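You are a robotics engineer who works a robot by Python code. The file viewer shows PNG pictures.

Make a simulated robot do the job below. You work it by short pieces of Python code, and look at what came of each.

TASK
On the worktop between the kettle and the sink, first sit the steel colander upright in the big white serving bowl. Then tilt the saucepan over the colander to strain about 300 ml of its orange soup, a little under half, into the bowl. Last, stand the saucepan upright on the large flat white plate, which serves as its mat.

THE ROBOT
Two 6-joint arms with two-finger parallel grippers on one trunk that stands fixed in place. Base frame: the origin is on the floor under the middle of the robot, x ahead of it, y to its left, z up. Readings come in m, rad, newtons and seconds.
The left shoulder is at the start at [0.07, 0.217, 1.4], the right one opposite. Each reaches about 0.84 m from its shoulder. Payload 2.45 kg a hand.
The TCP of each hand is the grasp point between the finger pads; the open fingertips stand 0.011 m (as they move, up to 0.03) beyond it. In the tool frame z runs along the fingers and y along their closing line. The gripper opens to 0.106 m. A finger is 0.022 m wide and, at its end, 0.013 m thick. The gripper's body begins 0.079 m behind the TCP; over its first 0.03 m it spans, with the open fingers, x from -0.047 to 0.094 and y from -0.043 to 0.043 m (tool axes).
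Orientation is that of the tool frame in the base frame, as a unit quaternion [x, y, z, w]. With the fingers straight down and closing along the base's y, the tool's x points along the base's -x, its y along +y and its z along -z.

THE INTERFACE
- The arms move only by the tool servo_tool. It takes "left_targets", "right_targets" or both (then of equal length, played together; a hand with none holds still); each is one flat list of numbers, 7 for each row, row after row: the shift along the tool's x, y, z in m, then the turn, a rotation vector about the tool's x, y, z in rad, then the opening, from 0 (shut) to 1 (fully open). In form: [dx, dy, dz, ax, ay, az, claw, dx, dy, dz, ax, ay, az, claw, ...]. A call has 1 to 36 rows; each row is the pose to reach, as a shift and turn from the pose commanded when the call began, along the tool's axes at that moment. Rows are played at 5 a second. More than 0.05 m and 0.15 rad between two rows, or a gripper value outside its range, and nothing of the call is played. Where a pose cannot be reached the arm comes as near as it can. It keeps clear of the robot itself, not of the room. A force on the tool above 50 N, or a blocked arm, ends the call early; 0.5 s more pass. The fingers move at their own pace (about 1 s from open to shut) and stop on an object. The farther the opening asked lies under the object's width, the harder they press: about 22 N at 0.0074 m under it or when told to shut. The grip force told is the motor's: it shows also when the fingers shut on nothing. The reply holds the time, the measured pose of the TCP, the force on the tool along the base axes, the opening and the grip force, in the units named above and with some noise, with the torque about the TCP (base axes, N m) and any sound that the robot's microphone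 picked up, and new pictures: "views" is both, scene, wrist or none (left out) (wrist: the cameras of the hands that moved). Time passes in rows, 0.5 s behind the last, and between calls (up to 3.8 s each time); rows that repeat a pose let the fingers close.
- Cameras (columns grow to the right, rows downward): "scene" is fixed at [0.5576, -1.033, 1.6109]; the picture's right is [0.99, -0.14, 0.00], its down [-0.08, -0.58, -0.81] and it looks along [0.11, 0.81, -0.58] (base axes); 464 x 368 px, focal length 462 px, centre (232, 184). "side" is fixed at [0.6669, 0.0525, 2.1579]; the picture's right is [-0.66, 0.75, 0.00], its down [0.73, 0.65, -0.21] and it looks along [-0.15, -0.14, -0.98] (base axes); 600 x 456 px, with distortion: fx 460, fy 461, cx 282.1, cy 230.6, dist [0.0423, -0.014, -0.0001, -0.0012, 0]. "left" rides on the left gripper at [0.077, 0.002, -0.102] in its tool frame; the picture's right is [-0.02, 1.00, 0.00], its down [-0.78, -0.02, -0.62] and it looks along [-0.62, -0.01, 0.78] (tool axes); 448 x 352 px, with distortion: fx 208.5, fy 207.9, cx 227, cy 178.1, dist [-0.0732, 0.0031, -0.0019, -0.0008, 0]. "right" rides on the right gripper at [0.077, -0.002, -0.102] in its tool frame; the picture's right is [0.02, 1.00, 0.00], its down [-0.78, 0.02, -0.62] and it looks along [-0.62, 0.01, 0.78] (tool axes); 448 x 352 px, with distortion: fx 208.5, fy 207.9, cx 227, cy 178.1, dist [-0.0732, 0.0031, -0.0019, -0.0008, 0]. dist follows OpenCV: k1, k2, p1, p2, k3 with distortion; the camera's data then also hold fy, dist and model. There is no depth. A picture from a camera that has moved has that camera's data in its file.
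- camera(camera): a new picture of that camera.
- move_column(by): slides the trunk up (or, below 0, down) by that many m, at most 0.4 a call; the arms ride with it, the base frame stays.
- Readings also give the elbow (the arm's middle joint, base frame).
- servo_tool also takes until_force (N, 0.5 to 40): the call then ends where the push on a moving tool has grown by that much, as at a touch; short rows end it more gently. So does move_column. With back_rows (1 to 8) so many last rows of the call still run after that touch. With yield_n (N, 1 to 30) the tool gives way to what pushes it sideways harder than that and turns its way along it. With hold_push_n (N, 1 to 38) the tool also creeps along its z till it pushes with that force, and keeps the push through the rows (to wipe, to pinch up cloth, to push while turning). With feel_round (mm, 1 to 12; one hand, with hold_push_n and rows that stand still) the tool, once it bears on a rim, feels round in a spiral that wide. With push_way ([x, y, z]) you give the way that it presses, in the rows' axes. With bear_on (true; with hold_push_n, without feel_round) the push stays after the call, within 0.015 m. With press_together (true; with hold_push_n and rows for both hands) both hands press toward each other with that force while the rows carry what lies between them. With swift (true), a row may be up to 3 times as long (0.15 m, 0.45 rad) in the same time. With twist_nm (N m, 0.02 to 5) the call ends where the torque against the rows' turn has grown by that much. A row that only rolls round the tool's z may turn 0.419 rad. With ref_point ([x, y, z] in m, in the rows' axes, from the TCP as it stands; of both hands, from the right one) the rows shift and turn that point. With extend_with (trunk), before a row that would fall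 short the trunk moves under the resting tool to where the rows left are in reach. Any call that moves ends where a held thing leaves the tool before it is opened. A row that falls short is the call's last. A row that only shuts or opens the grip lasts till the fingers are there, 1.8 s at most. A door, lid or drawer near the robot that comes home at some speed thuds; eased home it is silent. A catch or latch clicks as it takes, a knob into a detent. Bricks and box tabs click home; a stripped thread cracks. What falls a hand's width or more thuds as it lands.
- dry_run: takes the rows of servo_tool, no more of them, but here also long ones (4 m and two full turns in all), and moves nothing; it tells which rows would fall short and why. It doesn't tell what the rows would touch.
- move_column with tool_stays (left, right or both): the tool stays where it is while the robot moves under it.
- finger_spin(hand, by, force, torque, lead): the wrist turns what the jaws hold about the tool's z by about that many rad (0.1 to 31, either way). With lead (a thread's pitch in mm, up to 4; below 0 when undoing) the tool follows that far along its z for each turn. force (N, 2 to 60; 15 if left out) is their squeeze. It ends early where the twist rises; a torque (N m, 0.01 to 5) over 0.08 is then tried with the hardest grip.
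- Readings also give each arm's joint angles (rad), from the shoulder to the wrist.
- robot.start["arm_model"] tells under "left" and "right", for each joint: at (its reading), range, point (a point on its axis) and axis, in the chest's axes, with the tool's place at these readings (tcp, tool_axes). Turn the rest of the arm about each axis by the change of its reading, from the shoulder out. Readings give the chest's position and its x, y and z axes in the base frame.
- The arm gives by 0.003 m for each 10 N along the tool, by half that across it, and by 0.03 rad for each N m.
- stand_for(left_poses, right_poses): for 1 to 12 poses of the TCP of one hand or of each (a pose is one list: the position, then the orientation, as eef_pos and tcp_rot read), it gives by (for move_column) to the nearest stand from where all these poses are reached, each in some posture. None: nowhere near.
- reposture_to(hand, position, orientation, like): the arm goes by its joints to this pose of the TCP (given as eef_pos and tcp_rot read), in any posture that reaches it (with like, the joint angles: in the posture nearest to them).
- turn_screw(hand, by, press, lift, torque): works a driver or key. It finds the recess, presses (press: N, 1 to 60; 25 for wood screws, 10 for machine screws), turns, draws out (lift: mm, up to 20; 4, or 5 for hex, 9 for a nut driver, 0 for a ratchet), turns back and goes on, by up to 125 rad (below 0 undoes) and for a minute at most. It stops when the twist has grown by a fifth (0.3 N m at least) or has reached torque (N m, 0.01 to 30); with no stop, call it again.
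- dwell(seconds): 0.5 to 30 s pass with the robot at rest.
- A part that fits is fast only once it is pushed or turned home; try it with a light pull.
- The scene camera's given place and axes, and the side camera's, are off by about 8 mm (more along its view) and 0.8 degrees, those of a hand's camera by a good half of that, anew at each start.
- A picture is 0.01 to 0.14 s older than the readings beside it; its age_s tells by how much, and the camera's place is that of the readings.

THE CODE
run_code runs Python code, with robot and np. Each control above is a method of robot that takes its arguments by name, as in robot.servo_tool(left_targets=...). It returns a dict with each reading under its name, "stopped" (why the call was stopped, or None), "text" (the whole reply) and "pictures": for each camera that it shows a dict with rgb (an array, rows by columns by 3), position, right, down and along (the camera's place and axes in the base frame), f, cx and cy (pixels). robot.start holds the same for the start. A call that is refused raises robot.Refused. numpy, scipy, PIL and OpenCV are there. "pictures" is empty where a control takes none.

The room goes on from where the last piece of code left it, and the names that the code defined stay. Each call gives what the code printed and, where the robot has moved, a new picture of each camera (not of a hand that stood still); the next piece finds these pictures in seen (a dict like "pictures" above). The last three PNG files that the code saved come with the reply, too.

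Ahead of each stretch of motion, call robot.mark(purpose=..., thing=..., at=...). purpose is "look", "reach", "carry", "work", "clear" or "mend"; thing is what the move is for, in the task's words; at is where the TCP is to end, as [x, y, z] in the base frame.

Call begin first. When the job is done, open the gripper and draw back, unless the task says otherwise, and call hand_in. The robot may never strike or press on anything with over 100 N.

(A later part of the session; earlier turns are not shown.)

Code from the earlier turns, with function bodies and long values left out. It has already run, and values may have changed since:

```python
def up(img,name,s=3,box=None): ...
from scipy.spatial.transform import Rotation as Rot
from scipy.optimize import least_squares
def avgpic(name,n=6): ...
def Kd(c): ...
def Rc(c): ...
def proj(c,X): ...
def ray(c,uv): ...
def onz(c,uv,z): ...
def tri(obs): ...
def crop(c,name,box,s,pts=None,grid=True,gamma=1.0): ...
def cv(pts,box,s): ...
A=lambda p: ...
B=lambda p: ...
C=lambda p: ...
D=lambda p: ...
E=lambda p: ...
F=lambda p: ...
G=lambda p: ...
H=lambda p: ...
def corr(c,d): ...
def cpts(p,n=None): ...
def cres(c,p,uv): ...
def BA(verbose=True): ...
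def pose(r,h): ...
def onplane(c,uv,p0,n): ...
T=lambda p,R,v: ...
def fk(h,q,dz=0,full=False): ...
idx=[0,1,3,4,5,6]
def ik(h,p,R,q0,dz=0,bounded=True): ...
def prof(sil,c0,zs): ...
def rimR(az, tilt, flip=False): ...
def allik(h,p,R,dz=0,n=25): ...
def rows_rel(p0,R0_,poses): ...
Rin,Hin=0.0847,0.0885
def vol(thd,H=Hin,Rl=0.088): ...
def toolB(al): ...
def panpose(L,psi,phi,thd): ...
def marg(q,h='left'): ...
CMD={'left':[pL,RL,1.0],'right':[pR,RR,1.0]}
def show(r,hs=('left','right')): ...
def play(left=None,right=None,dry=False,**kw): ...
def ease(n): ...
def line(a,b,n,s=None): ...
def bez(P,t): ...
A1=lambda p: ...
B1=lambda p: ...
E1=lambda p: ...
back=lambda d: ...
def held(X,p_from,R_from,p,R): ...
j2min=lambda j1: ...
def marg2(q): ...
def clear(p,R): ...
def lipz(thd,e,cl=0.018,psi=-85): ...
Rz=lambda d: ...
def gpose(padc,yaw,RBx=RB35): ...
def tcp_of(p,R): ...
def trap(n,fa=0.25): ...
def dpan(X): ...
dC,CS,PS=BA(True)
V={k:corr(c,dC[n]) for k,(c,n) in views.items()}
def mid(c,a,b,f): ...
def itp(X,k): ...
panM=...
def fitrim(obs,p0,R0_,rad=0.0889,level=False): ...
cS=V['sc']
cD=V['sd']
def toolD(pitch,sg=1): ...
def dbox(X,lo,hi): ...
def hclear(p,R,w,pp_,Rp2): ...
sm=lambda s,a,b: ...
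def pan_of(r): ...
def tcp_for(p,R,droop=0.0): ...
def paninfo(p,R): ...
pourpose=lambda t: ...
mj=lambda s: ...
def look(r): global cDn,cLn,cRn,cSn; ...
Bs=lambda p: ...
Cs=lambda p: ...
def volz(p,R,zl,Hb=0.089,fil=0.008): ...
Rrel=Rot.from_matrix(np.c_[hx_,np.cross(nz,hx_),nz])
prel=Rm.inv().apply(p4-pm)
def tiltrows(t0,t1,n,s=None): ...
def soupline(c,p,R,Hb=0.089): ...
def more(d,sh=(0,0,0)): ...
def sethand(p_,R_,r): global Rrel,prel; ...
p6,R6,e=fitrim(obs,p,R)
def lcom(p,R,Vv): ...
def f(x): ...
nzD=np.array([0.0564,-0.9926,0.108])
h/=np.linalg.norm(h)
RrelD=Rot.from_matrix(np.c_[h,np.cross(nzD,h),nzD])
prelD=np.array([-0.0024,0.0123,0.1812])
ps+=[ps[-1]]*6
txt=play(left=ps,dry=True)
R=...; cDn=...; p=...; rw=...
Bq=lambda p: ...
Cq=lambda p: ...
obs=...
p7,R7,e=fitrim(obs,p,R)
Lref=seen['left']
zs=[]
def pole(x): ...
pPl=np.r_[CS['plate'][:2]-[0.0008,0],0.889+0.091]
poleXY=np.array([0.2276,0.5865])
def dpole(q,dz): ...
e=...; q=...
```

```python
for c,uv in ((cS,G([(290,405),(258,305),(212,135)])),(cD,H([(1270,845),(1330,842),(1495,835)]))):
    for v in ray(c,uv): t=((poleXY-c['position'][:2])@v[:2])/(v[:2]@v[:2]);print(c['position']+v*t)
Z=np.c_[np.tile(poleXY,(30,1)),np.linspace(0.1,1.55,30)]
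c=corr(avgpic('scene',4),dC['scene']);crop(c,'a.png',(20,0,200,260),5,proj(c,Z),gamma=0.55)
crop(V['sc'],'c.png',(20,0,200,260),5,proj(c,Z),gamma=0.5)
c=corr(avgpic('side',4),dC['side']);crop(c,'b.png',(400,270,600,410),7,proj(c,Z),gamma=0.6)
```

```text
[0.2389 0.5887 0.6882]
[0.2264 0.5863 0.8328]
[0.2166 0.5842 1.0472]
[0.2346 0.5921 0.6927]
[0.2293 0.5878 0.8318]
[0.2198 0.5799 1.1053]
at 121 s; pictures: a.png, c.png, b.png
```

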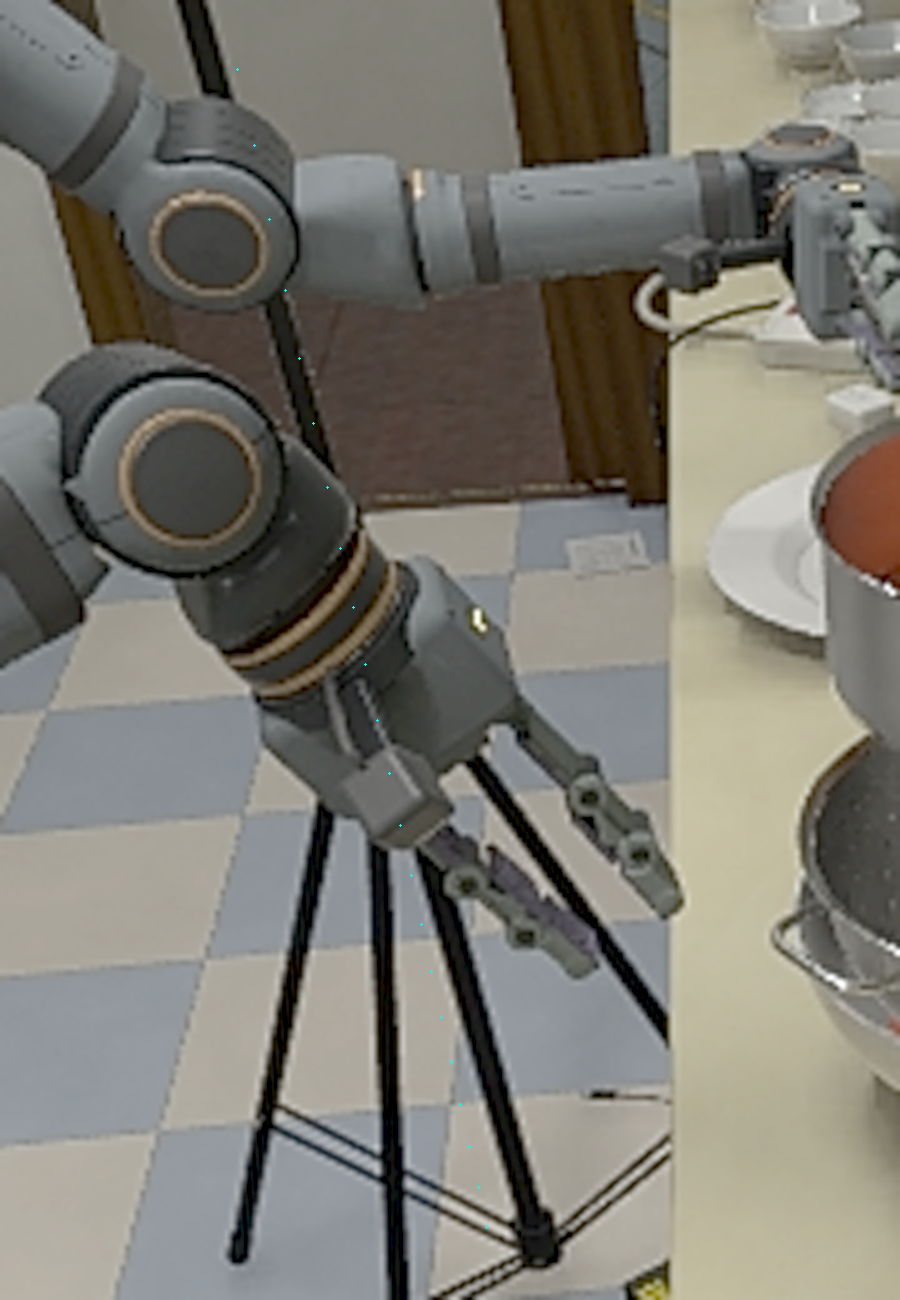

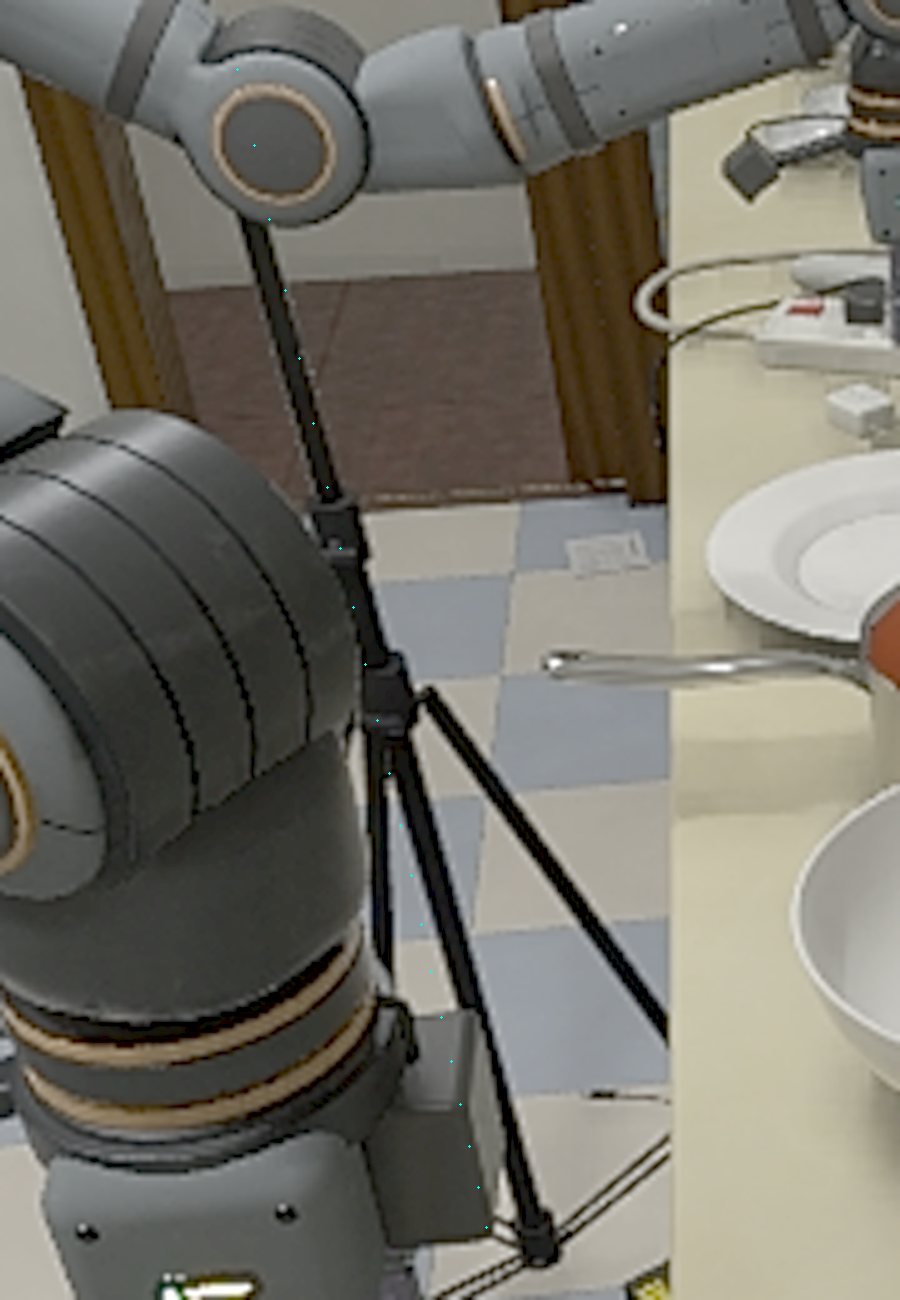

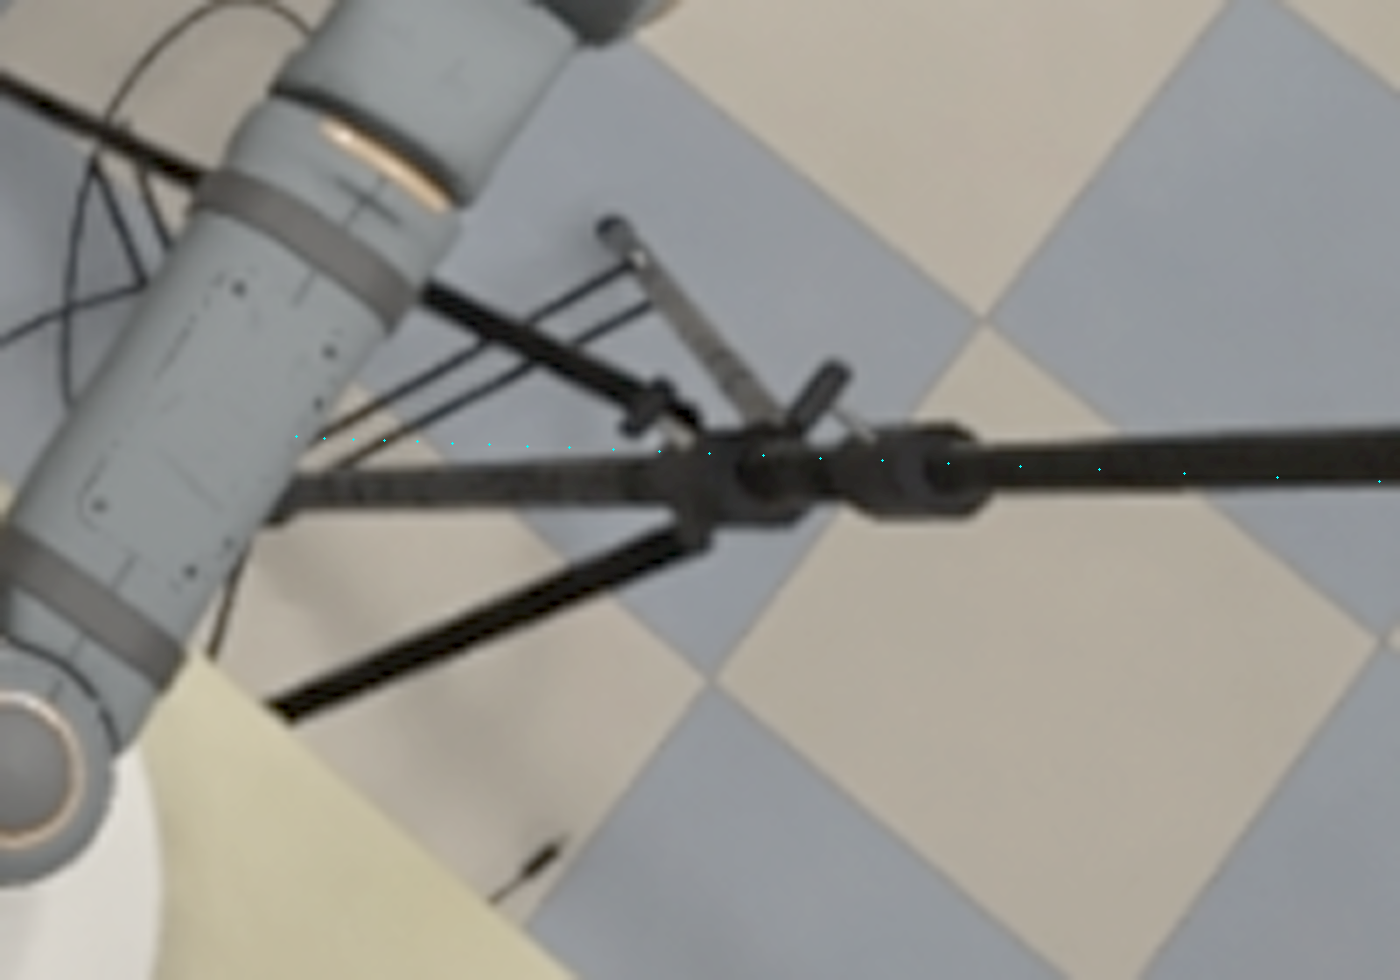

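```python
poleXY=np.array([0.221,0.583])
robot.mark(purpose='carry',thing='saucepan',at=tcp_for(pPl,Rz(-22),0.7)[0].tolist())
z0=rw['chest position'][2]
r=robot.move_column(by=0.06);show(r)
DZ=r['chest position'][2]-z0;print(DZ)
for h in('left','right'): CMD[h][0]=CMD[h][0]+[0,0,DZ]
ppan,Rpan=pan_of(r);print(ppan,Rpan.as_euler('ZYX',degrees=True))
def carry(psi1,zend,n=32):
    e0=Rpan.as_euler('ZYX',degrees=True);a=tcp_for(ppan,Rpan,0.7);dp=CMD['left'][0]-a[0];dr=(CMD['left'][1]*a[1].inv()).as_rotvec();out=[]
    pe=pPl+[0,0,zend]
    for s in trap(n,0.35):
        pc=bez([ppan,ppan+[0.01,0.14,-0.01],pe+[0.02,-0.13,0.12],pe+[0,0,0.06],pe],s)
        R=Rot.from_euler('ZYX',[e0[0]+(psi1-e0[0])*(1-(1-min(1,s/0.8))**1.6),e0[1]*(1-sm(s,0,0.7)),e0[2]*(1-sm(s,0,0.7))],degrees=True)
        b=tcp_for(pc,R,0.7);out.append((b[0]+dp,Rot.from_rotvec(dr*(1-s))*b[1],0.0))
    return out
for psi in (-20,-21,-22,-23,-24):
    ps=carry(psi,0.02);print(psi,play(left=ps+[(ps[-1][0]-[0,0,d],ps[-1][1],0) for d in (0.01,0.02,0.026,0.032)],dry=True)[:150])
ps=carry(-22,0.02);q=np.array(r['left_joint angles'])
for w in ps[1::3]:
    q,e=ik('left',w[0],w[1],q,DZ);pc=w[0]+w[1].apply(prel);print(q[idx].round(2),round(e,4),'pole',round(dpole(q,DZ),3),'pan',pc.round(3),round(clear(pc,w[1]*Rrel),3))
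up(np.hstack([Lref['rgb'][0:320,130:380],robot.camera(camera='left')['pictures']['left']['rgb'][0:320,130:380]]),'a.png',2.8)
```

```text
t 122.1 stopped None chest [0.0059, -0.0008, 1.4585]
left {'eef_pos': [0.6229, 0.088, 1.2079], 'tcp_rot': [0.083, -0.695, 0.713, -0.041], 'ft_force': [0.1, 0.0, -9.8], 'torque': [1.54, 0.31, -0.05], 'width': 0.022, 'grip_force': 20.7, 'joint angles': [0.597, 0.169, 0.0, 0.977, 1.731, -1.489, 0.068], 'elbow': [0.2584, 0.2671, 1.2326]}
right {'eef_pos': [0.4711, -0.2996, 1.1589], 'tcp_rot': [0.741, -0.62, 0.166, -0.197], 'ft_force': [-0.6, -0.8, 0.1], 'torque': [-0.03, -0.01, 0.03], 'width': 0.0282, 'grip_force': 0.0, 'joint angles': [-0.145, 0.983, 0.0, 2.238, 0.812, -1.309, -1.189], 'elbow': [0.0756, -0.4641, 1.2899]}
0.05919999999999992
[ 0.6594 -0.0925  1.1986] [-77.8313   4.8686   1.4227]
-20 left hand would fall short: row 18, 19, 20, 21, 22, 23, 24, 25, 26, 27, 28, 29, 30, 31, 32, 33 (row 18: joint 4 at its end (1 is at the shoulder); sho
-21 left hand would fall short: row 18, 19, 20, 21, 22, 23, 24, 25, 26, 27, 28, 29, 30, 31, 32 (row 18: joint 4 at its end (1 is at the shoulder); short b
-22 left hand would fall short: row 18, 19, 20, 21, 22, 23, 24, 25, 26, 27, 28 (row 18: joint 4 at its end (1 is at the shoulder); short by 0.007 m and 0.
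-23 left hand would fall short: row 19, 20, 21, 22, 23, 24, 25, 26 (row 19: joint 4 at its end (1 is at the shoulder); short by 0.02 m and 0.035 rad; anot
-24 left hand would fall short: row 19, 20, 21, 22, 23, 24, 25 (row 19: joint 4 at its end (1 is at the shoulder); short by 0.015 m and 0.035 rad; the las
[ 0.6   0.17  0.96  1.74 -1.49  0.05] 0.0 pole 0.319 pan [ 0.658 -0.092  1.202] 0.084
[ 0.5   0.21  1.1   1.78 -1.42  0.09] 0.0 pole 0.303 pan [ 0.659 -0.073  1.2  ] 0.082
[ 0.27  0.33  1.36  1.9  -1.23  0.12] 0.0 pole 0.26 pan [ 0.662 -0.022  1.192] 0.073
[-0.    0.5   1.55  2.15 -0.96 -0.01] 0.0 pole 0.21 pan [0.662 0.054 1.173] 0.063
[-0.22  0.6   1.58  2.51 -0.78 -0.31] 0.0 pole 0.183 pan [0.659 0.133 1.145] 0.113
[-0.32  0.63  1.51  2.82 -0.76 -0.61] 0.0 pole 0.168 pan [0.654 0.206 1.113] 0.18
[-0.28  0.6   1.31  2.86 -0.89 -0.7 ] 0.0145 pole 0.147 pan [0.648 0.266 1.079] 0.24
[-0.19  0.58  1.05  2.86 -1.04 -0.73] 0.0148 pole 0.121 pan [0.642 0.308 1.045] 0.283
[-0.11  0.54  0.88  2.86 -1.14 -0.77] 0.0056 pole 0.109 pan [0.64  0.326 1.019] 0.3
[-0.08  0.52  0.81  2.86 -1.17 -0.79] 0.0008 pole 0.109 pan [0.64  0.328 1.006] 0.303
[-0.08  0.52  0.8   2.86 -1.18 -0.8 ] 0.0 pole 0.109 pan [0.64  0.328 1.004] 0.304
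at 122 s; pictures: scene, right, left, side, a.png
```

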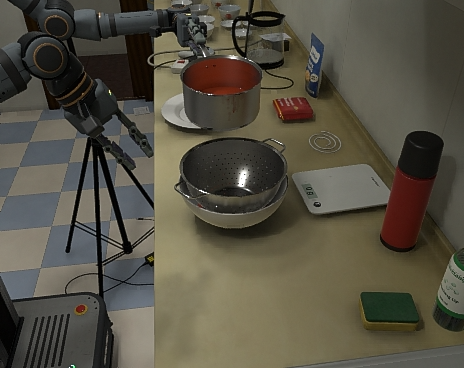

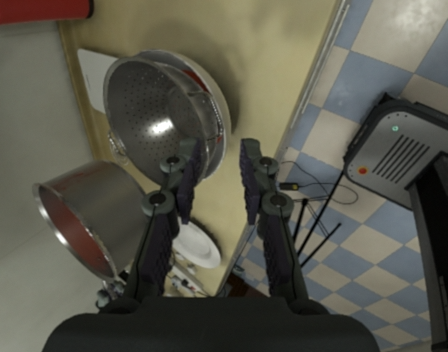

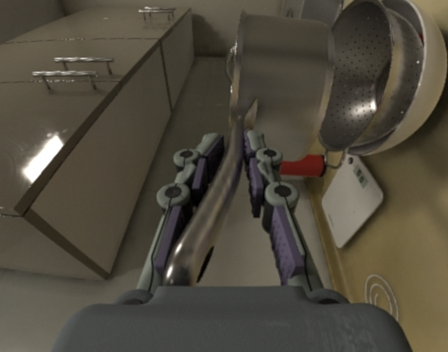

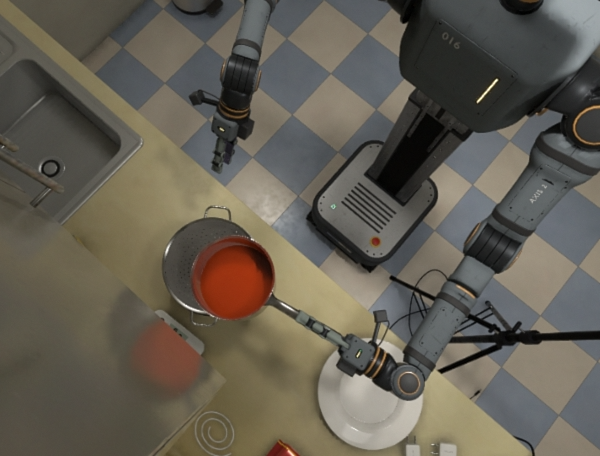

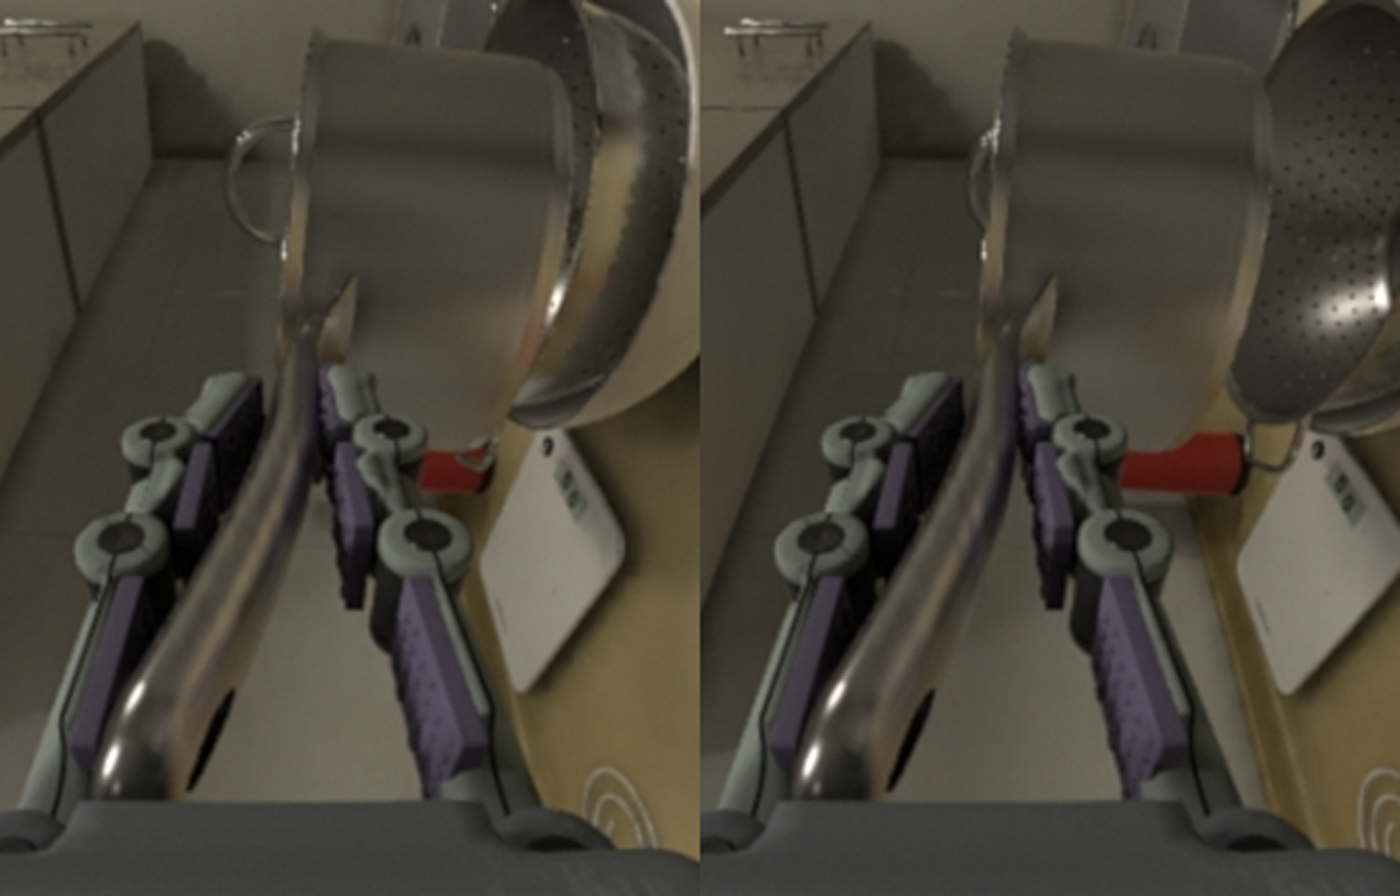

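```python
rim2=cpts(np.r_[CS['plate'][:2],0.909,0.135],120);rim3=np.r_[rim2,cpts(np.r_[CS['plate'][:2],0.902,0.10],90)]
def clearP(p,R):
    X=R.inv().apply(rim3-p);dr=np.hypot(X[:,0],X[:,1])-0.087;dzz=np.maximum(X[:,2],-0.092-X[:,2]);return np.hypot(np.maximum(dr,0),np.maximum(dzz,0)).min()
def carry(psi1,zend,n=32):
    e0=Rpan.as_euler('ZYX',degrees=True);a=tcp_for(ppan,Rpan,0.7);dp=CMD['left'][0]-a[0];dr=(CMD['left'][1]*a[1].inv()).as_rotvec();out=[]
    pe=pPl+[0,0,zend]
    for s in trap(n,0.33):
        pc=bez([ppan,ppan+[0.005,0.17,-0.02],pe+[0.015,-0.20,0.02],pe+[0,-0.02,0.022],pe],s)
        u=(pc[1]-ppan[1])/(pe[1]-ppan[1])
        R=Rot.from_euler('ZYX',[e0[0]+(psi1-e0[0])*(1-max(0,1-u)**1.35),e0[1]*(1-sm(s,0.2,0.9)),e0[2]*(1-sm(s,0,0.7))],degrees=True)
        b=tcp_for(pc,R,0.7);out.append((b[0]+dp,Rot.from_rotvec(dr*(1-s))*b[1],0.0))
    return out
PSI3=-24
ps=carry(PSI3,0.016);q=np.array(r['left_joint angles']);ok=True
for w in ps[1::2]:
    q,e=ik('left',w[0],w[1],q,DZ);pc=w[0]+w[1].apply(prel);c1,c2,c3=dpole(q,DZ),clear(pc,w[1]*Rrel),clearP(pc,w[1]*Rrel);ok&=c1>0.09 and c2>0.03 and c3>0.009
    print(q[idx].round(2),round(e,4),'pole',round(c1,3),'pan',pc.round(3),round(c2,3),round(c3,3),w[0].round(3))
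txt=play(left=ps+[(ps[-1][0]-[0,0,d],ps[-1][1],0) for d in (0.01,0.016,0.02,0.024)],dry=True);print(txt,ok)
```

```text
[ 0.6   0.17  0.96  1.74 -1.49  0.05] 0.0 pole 0.319 pan [ 0.658 -0.092  1.202] 0.084 0.283 [0.621 0.089 1.21 ]
[ 0.54  0.2   1.04  1.77 -1.45  0.08] 0.0 pole 0.309 pan [ 0.659 -0.08   1.2  ] 0.082 0.274 [0.615 0.099 1.208]
[ 0.42  0.26  1.18  1.82 -1.37  0.1 ] 0.0 pole 0.287 pan [ 0.659 -0.053  1.194] 0.075 0.252 [0.601 0.122 1.202]
[ 0.27  0.34  1.32  1.92 -1.25  0.09] 0.0 pole 0.255 pan [ 0.66  -0.014  1.18 ] 0.059 0.218 [0.583 0.154 1.187]
[ 0.12  0.43  1.4   2.05 -1.11  0.01] 0.0 pole 0.224 pan [0.659 0.031 1.156] 0.036 0.176 [0.562 0.188 1.163]
[-0.01  0.49  1.42  2.2  -1.01 -0.13] 0.0 pole 0.204 pan [0.658 0.075 1.127] 0.056 0.134 [0.543 0.22  1.133]
[-0.09  0.52  1.37  2.36 -0.96 -0.29] 0.0 pole 0.19 pan [0.655 0.117 1.098] 0.095 0.1 [0.527 0.25  1.102]
[-0.14  0.52  1.3   2.5  -0.96 -0.44] 0.0 pole 0.178 pan [0.652 0.159 1.072] 0.135 0.071 [0.512 0.278 1.073]
[-0.16  0.52  1.19  2.62 -0.99 -0.57] 0.0 pole 0.165 pan [0.649 0.2   1.05 ] 0.175 0.048 [0.499 0.307 1.047]
[-0.15  0.52  1.08  2.72 -1.05 -0.67] 0.0 pole 0.151 pan [0.646 0.239 1.032] 0.214 0.031 [0.489 0.335 1.027]
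[-0.12  0.52  0.96  2.78 -1.11 -0.73] 0.0 pole 0.134 pan [0.643 0.275 1.02 ] 0.25 0.019 [0.48  0.362 1.012]
[-0.08  0.52  0.84  2.81 -1.17 -0.76] 0.0 pole 0.118 pan [0.641 0.303 1.011] 0.278 0.017 [0.475 0.384 1.003]
[-0.04  0.52  0.75  2.81 -1.22 -0.77] 0.0 pole 0.108 pan [0.64  0.32  1.006] 0.295 0.012 [0.473 0.397 0.997]
[-0.01  0.52  0.69  2.81 -1.25 -0.77] 0.0 pole 0.103 pan [0.64  0.326 1.002] 0.302 0.013 [0.472 0.403 0.994]
[ 0.    0.52  0.67  2.8  -1.26 -0.78] 0.0 pole 0.102 pan [0.64  0.328 1.001] 0.304 0.013 [0.472 0.405 0.992]
[ 0.    0.52  0.66  2.8  -1.26 -0.78] 0.0 pole 0.102 pan [0.64  0.328 1.   ] 0.304 0.013 [0.472 0.405 0.992]
every row is in reach True
at 122 s; pictures: scene, side
```

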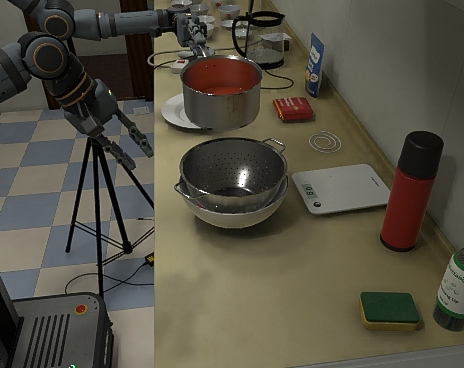

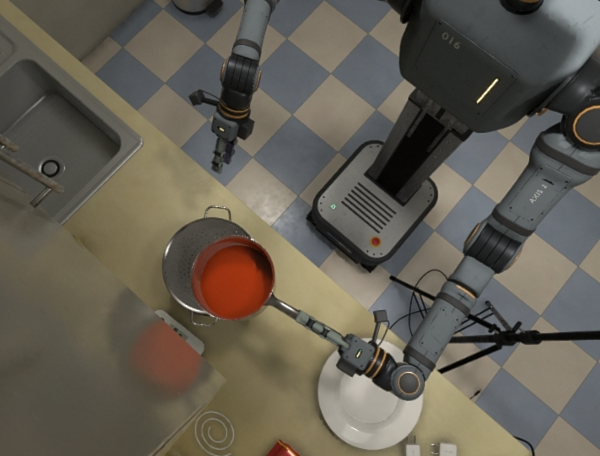

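```python
PSI3=-24.5
ps=carry(PSI3,0.021);txt=play(left=ps+[(ps[-1][0]-[0,0,d],ps[-1][1],0) for d in (0.01,0.021,0.027)],dry=True);print(txt)
if 'every row' in txt:
    robot.mark(purpose='carry',thing='saucepan',at=(ps[-1][0]-[0,0,0.021]).tolist())
    r=play(left=ps,views='both');show(r,['left'])
    cSn=corr(r['pictures']['scene'],dC['scene']);cDn=corr(robot.camera(camera='side')['pictures']['side'],dC['side'])
    p,R=pan_of(r);print(p,R.as_euler('ZYX',degrees=True));Xr=np.r_[p+R.apply(panM[:72]),cpts(CS['plate'],90)]
    up(np.hstack([Lref['rgb'][0:320,130:380],r['pictures']['left']['rgb'][0:320,130:400]]),'a.png',2.8)
    crop(cSn,'b.png',(145,55,260,140),11,proj(cSn,Xr),gamma=0.8)
    crop(cDn,'c.png',(305,330,445,456),9,proj(cDn,Xr),gamma=0.8)
```

```text
every row is in reach
t 129.1 stopped None chest [0.0046, 0.001, 1.459]
left {'eef_pos': [0.4729, 0.4097, 0.994], 'tcp_rot': [0.376, -0.551, 0.65, -0.364], 'ft_force': [0.1, 0.5, -9.7], 'torque': [0.64, 1.49, -0.03], 'width': 0.022, 'grip_force': 20.1, 'joint angles': [-0.019, 0.538, 0.0, 0.703, 2.803, -1.246, -0.756], 'elbow': [0.0946, 0.37, 1.2042]}
  > left joints allow a turn about the tool's z of: [2.269, -3.665]
[0.6396 0.3312 1.0012] [-24.5443  -0.2379  -0.2945]
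at 129 s; pictures: scene, left, side, a.png, b.png, c.png
```

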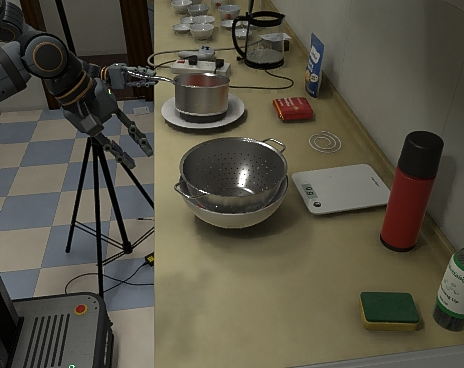

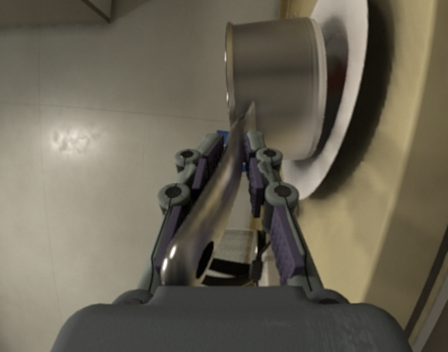

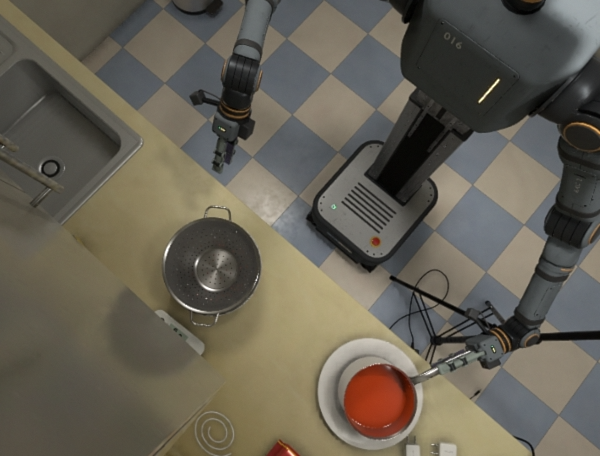

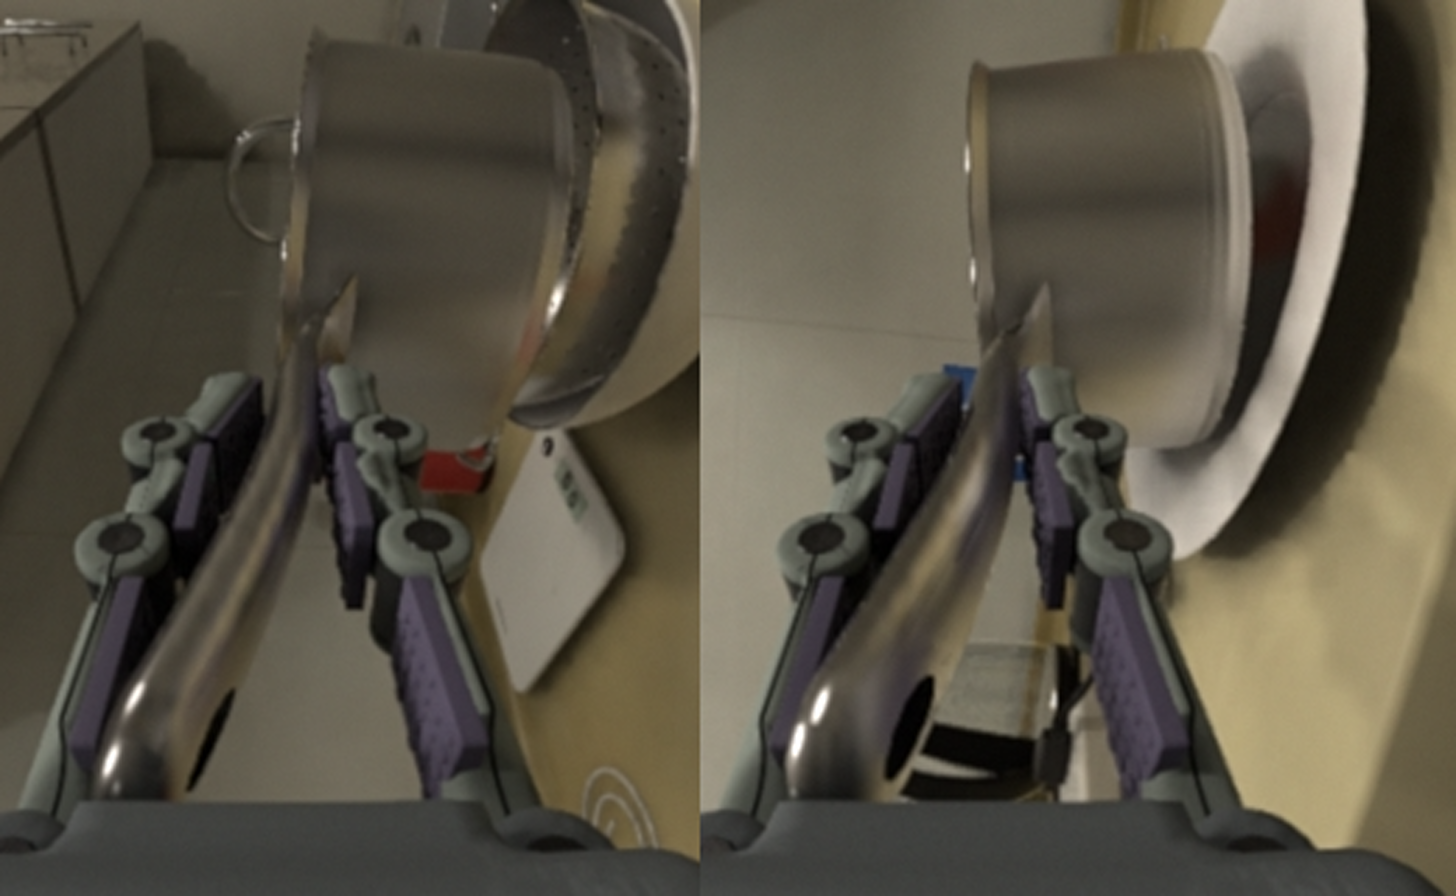

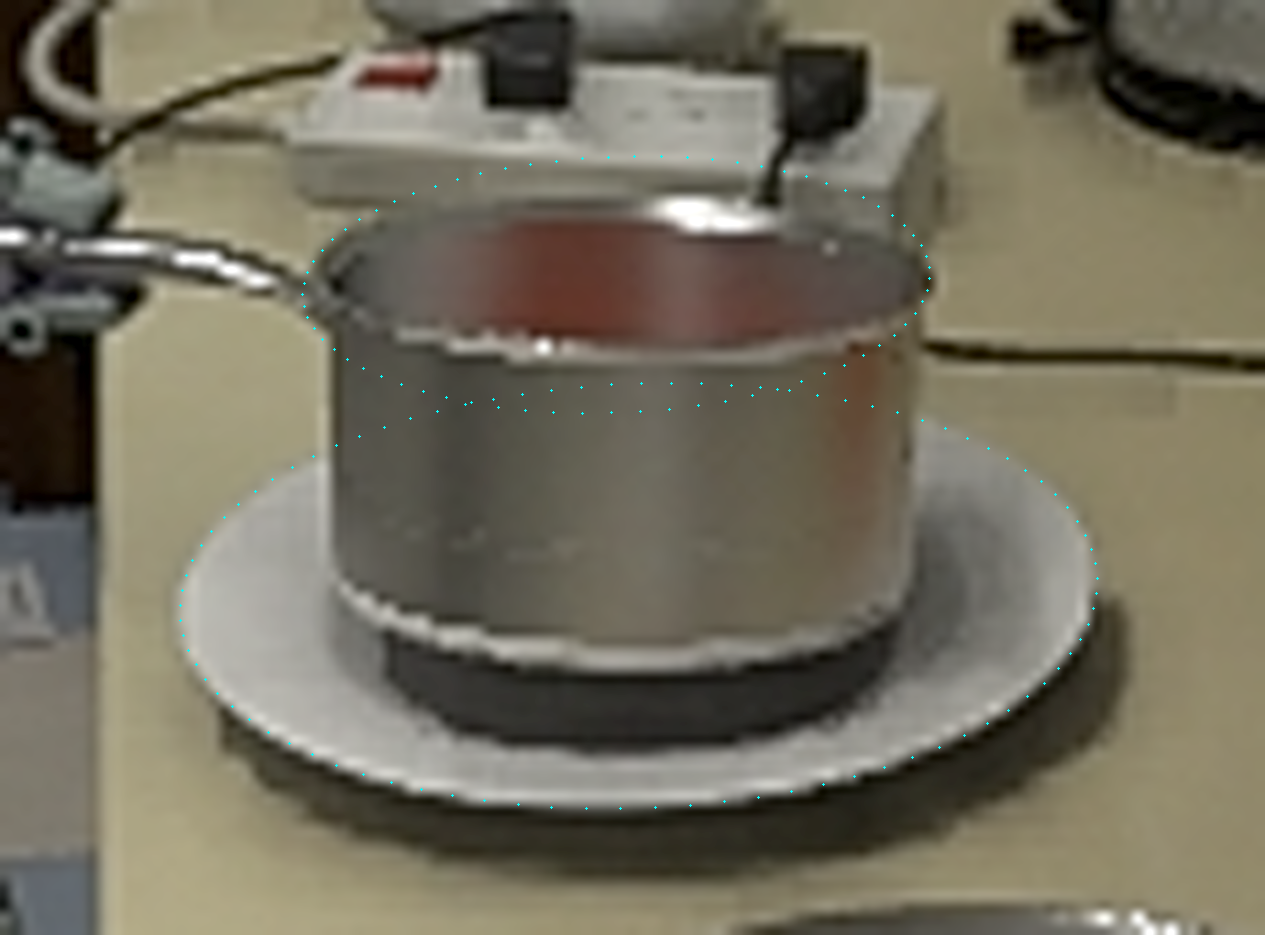

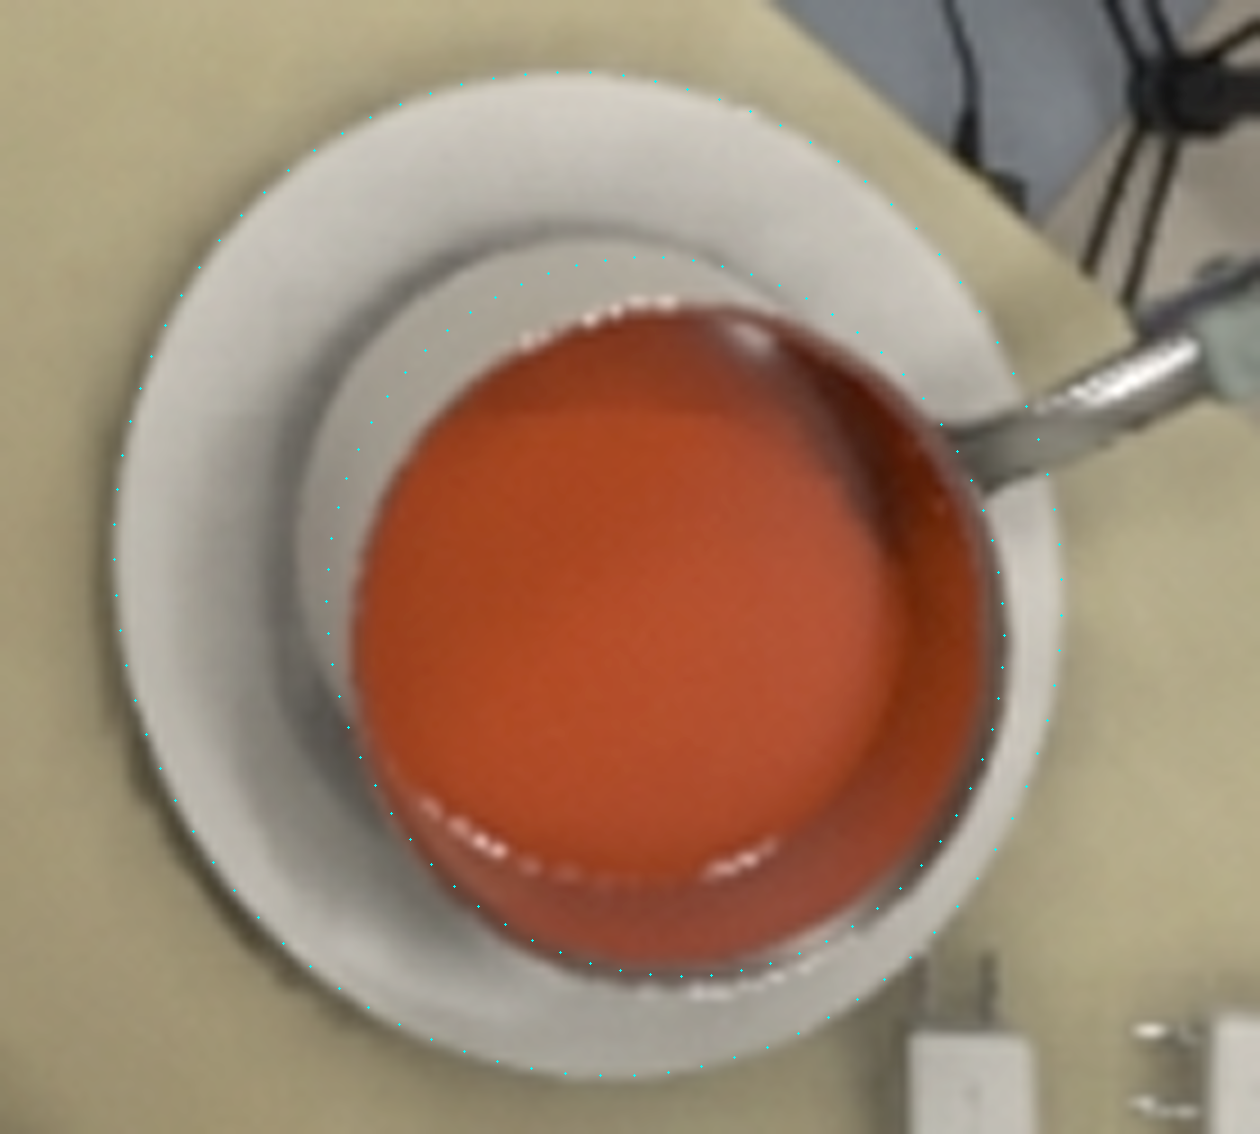

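```python
Bq=lambda p:cv(p,(145,55),11);Cq=lambda p:cv(p,(305,330),9)
obs=[(cS,Bq([(310,278),(350,235),(450,207),(600,197),(740,203),(860,230),(935,282),(890,328),(780,358),(650,367),(520,358),(400,333)])),
 (cD,Cq([(347,640),(375,515),(445,402),(545,330),(660,299),(790,322),(900,392),(980,505),(1012,650),(985,800),(905,918),(810,975),(690,1000),(560,972),(450,895),(375,780)]))]
p8,R8,e=fitrim(obs,p,R);print(p8,p8-p,np.degrees((R.inv()*R8).as_rotvec()),e,R8.as_euler('ZYX',degrees=True))
rP=r;sethand(p8,R8,r);print(prel,Rrel.apply([0,0,1]));pm,Rm=pose(r,'left');print('tool x',Rm.apply([1,0,0]),'bottom centre',p8+R8.apply([0,0,-0.091]),pan_of(r)[1].as_euler('ZYX',degrees=True))
print('lowest',(p8+R8.apply(cpts([0,0,-0.091,0.08],72)))[:,2].min())
up(np.hstack([r['pictures']['left']['rgb'][0:320,130:380],seen['left']['rgb'][0:320,130:380]]),'a.png',2.8)
cl_=corr(seen['left'],dC['left']);v=ray(cl_,(130+(1280-700)/2.8,225/2.8))[0];print('red patch',onz(cl_,(130+(1280-700)/2.8,225/2.8),0.889),v,'packet',onz(cS,(293,108),0.9))
```

```text
[0.6434 0.3418 0.9969] [ 0.0038  0.0106 -0.0043] [-8.3806  0.0838  0.0352] 0.2446958023369163 [-24.5158  -0.1516  -8.6752]
[-0.0166  0.0158  0.1821] [-0.0633 -0.9929  0.1011]
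tool x [-0.4522 -0.8876  0.0877] bottom centre [0.6379 0.3292 0.907 ] [-21.0679   0.3744  -8.6684]
lowest 0.8948874348980098
red patch [[0.6103 0.3107 0.889 ]] [ 0.8987 -0.2654 -0.349 ] packet [[0.9327 0.2965 0.9   ]]
at 129 s; pictures: a.png
```

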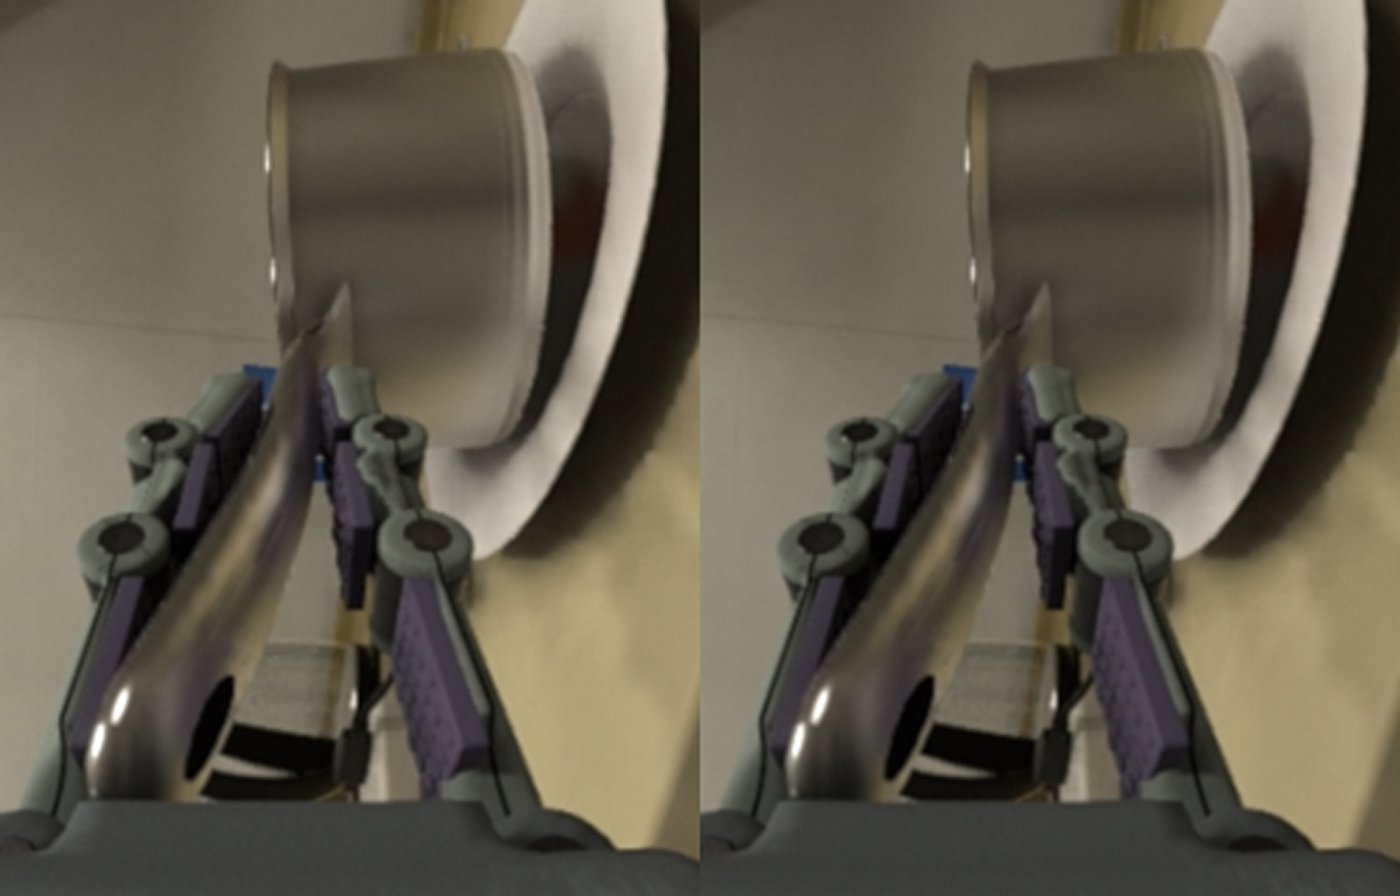

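```python
bc=p8+R8.apply([0,0,-0.091]);nn=R8.apply([0,0,1]);rv=np.cross(nn,[0,0,1]);rv*=np.arcsin(np.linalg.norm(rv))/np.linalg.norm(rv)
tgt=np.r_[CS['plate'][:2]-[0.0005,0],0.8965];pc_,Rc2=CMD['left'][:2]
ps=[]
for t in ease(8):
    Q=Rot.from_rotvec(rv*t*0.93);ps.append((bc+(tgt-bc)*[t,t,t*t]+Q.apply(pc_-bc),Q*Rc2,0.0))
dn=[(ps[-1][0]-[0,0,0.0015*i],ps[-1][1],0.0) for i in range(1,10)]
txt=play(left=ps+dn,dry=True);print(txt)
if 'every row' in txt:
    robot.mark(purpose='carry',thing='saucepan',at=dn[4][0].tolist())
    r=play(left=ps+dn,until_force=3.5,views='both');show(r,['left'])
    cSn=corr(r['pictures']['scene'],dC['scene']);cDn=corr(robot.camera(camera='side')['pictures']['side'],dC['side'])
    p,R=pan_of(r);print(p,R.as_euler('ZYX',degrees=True));Xr=np.r_[p+R.apply(panM[:72]),cpts(CS['plate'],90)]
    up(np.hstack([rP['pictures']['left']['rgb'][0:320,130:380],r['pictures']['left']['rgb'][0:320,130:400]]),'a.png',2.8)
    crop(cSn,'b.png',(145,55,260,140),11,proj(cSn,Xr),gamma=0.8)
    crop(cDn,'c.png',(305,330,445,456),9,proj(cDn,Xr),gamma=0.8)
```

```text
every row is in reach
t 133.4 stopped stopped in row 17 (left hand): the force on the tool changed by as much as was asked; the commanded pose now lies on the row's line, as far along as the tool got chest [0.0045, 0.0001, 1.4538]
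left {'eef_pos': [0.4717, 0.398, 0.9701], 'tcp_rot': [0.328, -0.576, 0.628, -0.408], 'ft_force': [-0.7, -0.3, -6.2], 'torque': [0.38, 0.9, -0.04], 'width': 0.0207, 'grip_force': 20.4, 'joint angles': [0.106, 0.487, 0.0, 0.48, 2.735, -1.37, -0.949], 'elbow': [0.1268, 0.354, 1.1954]}
  > left joints allow a turn about the tool's z of: [2.094, -3.84]
  > stopped in row 17 (left hand): the force on the tool changed by as much as was asked; the commanded pose now lies on the row's line, as far along as the tool got
[0.6419 0.3297 0.9775] [-21.0353  -1.133   -0.4228]
at 133 s; pictures: scene, left, side, a.png, b.png, c.png
```

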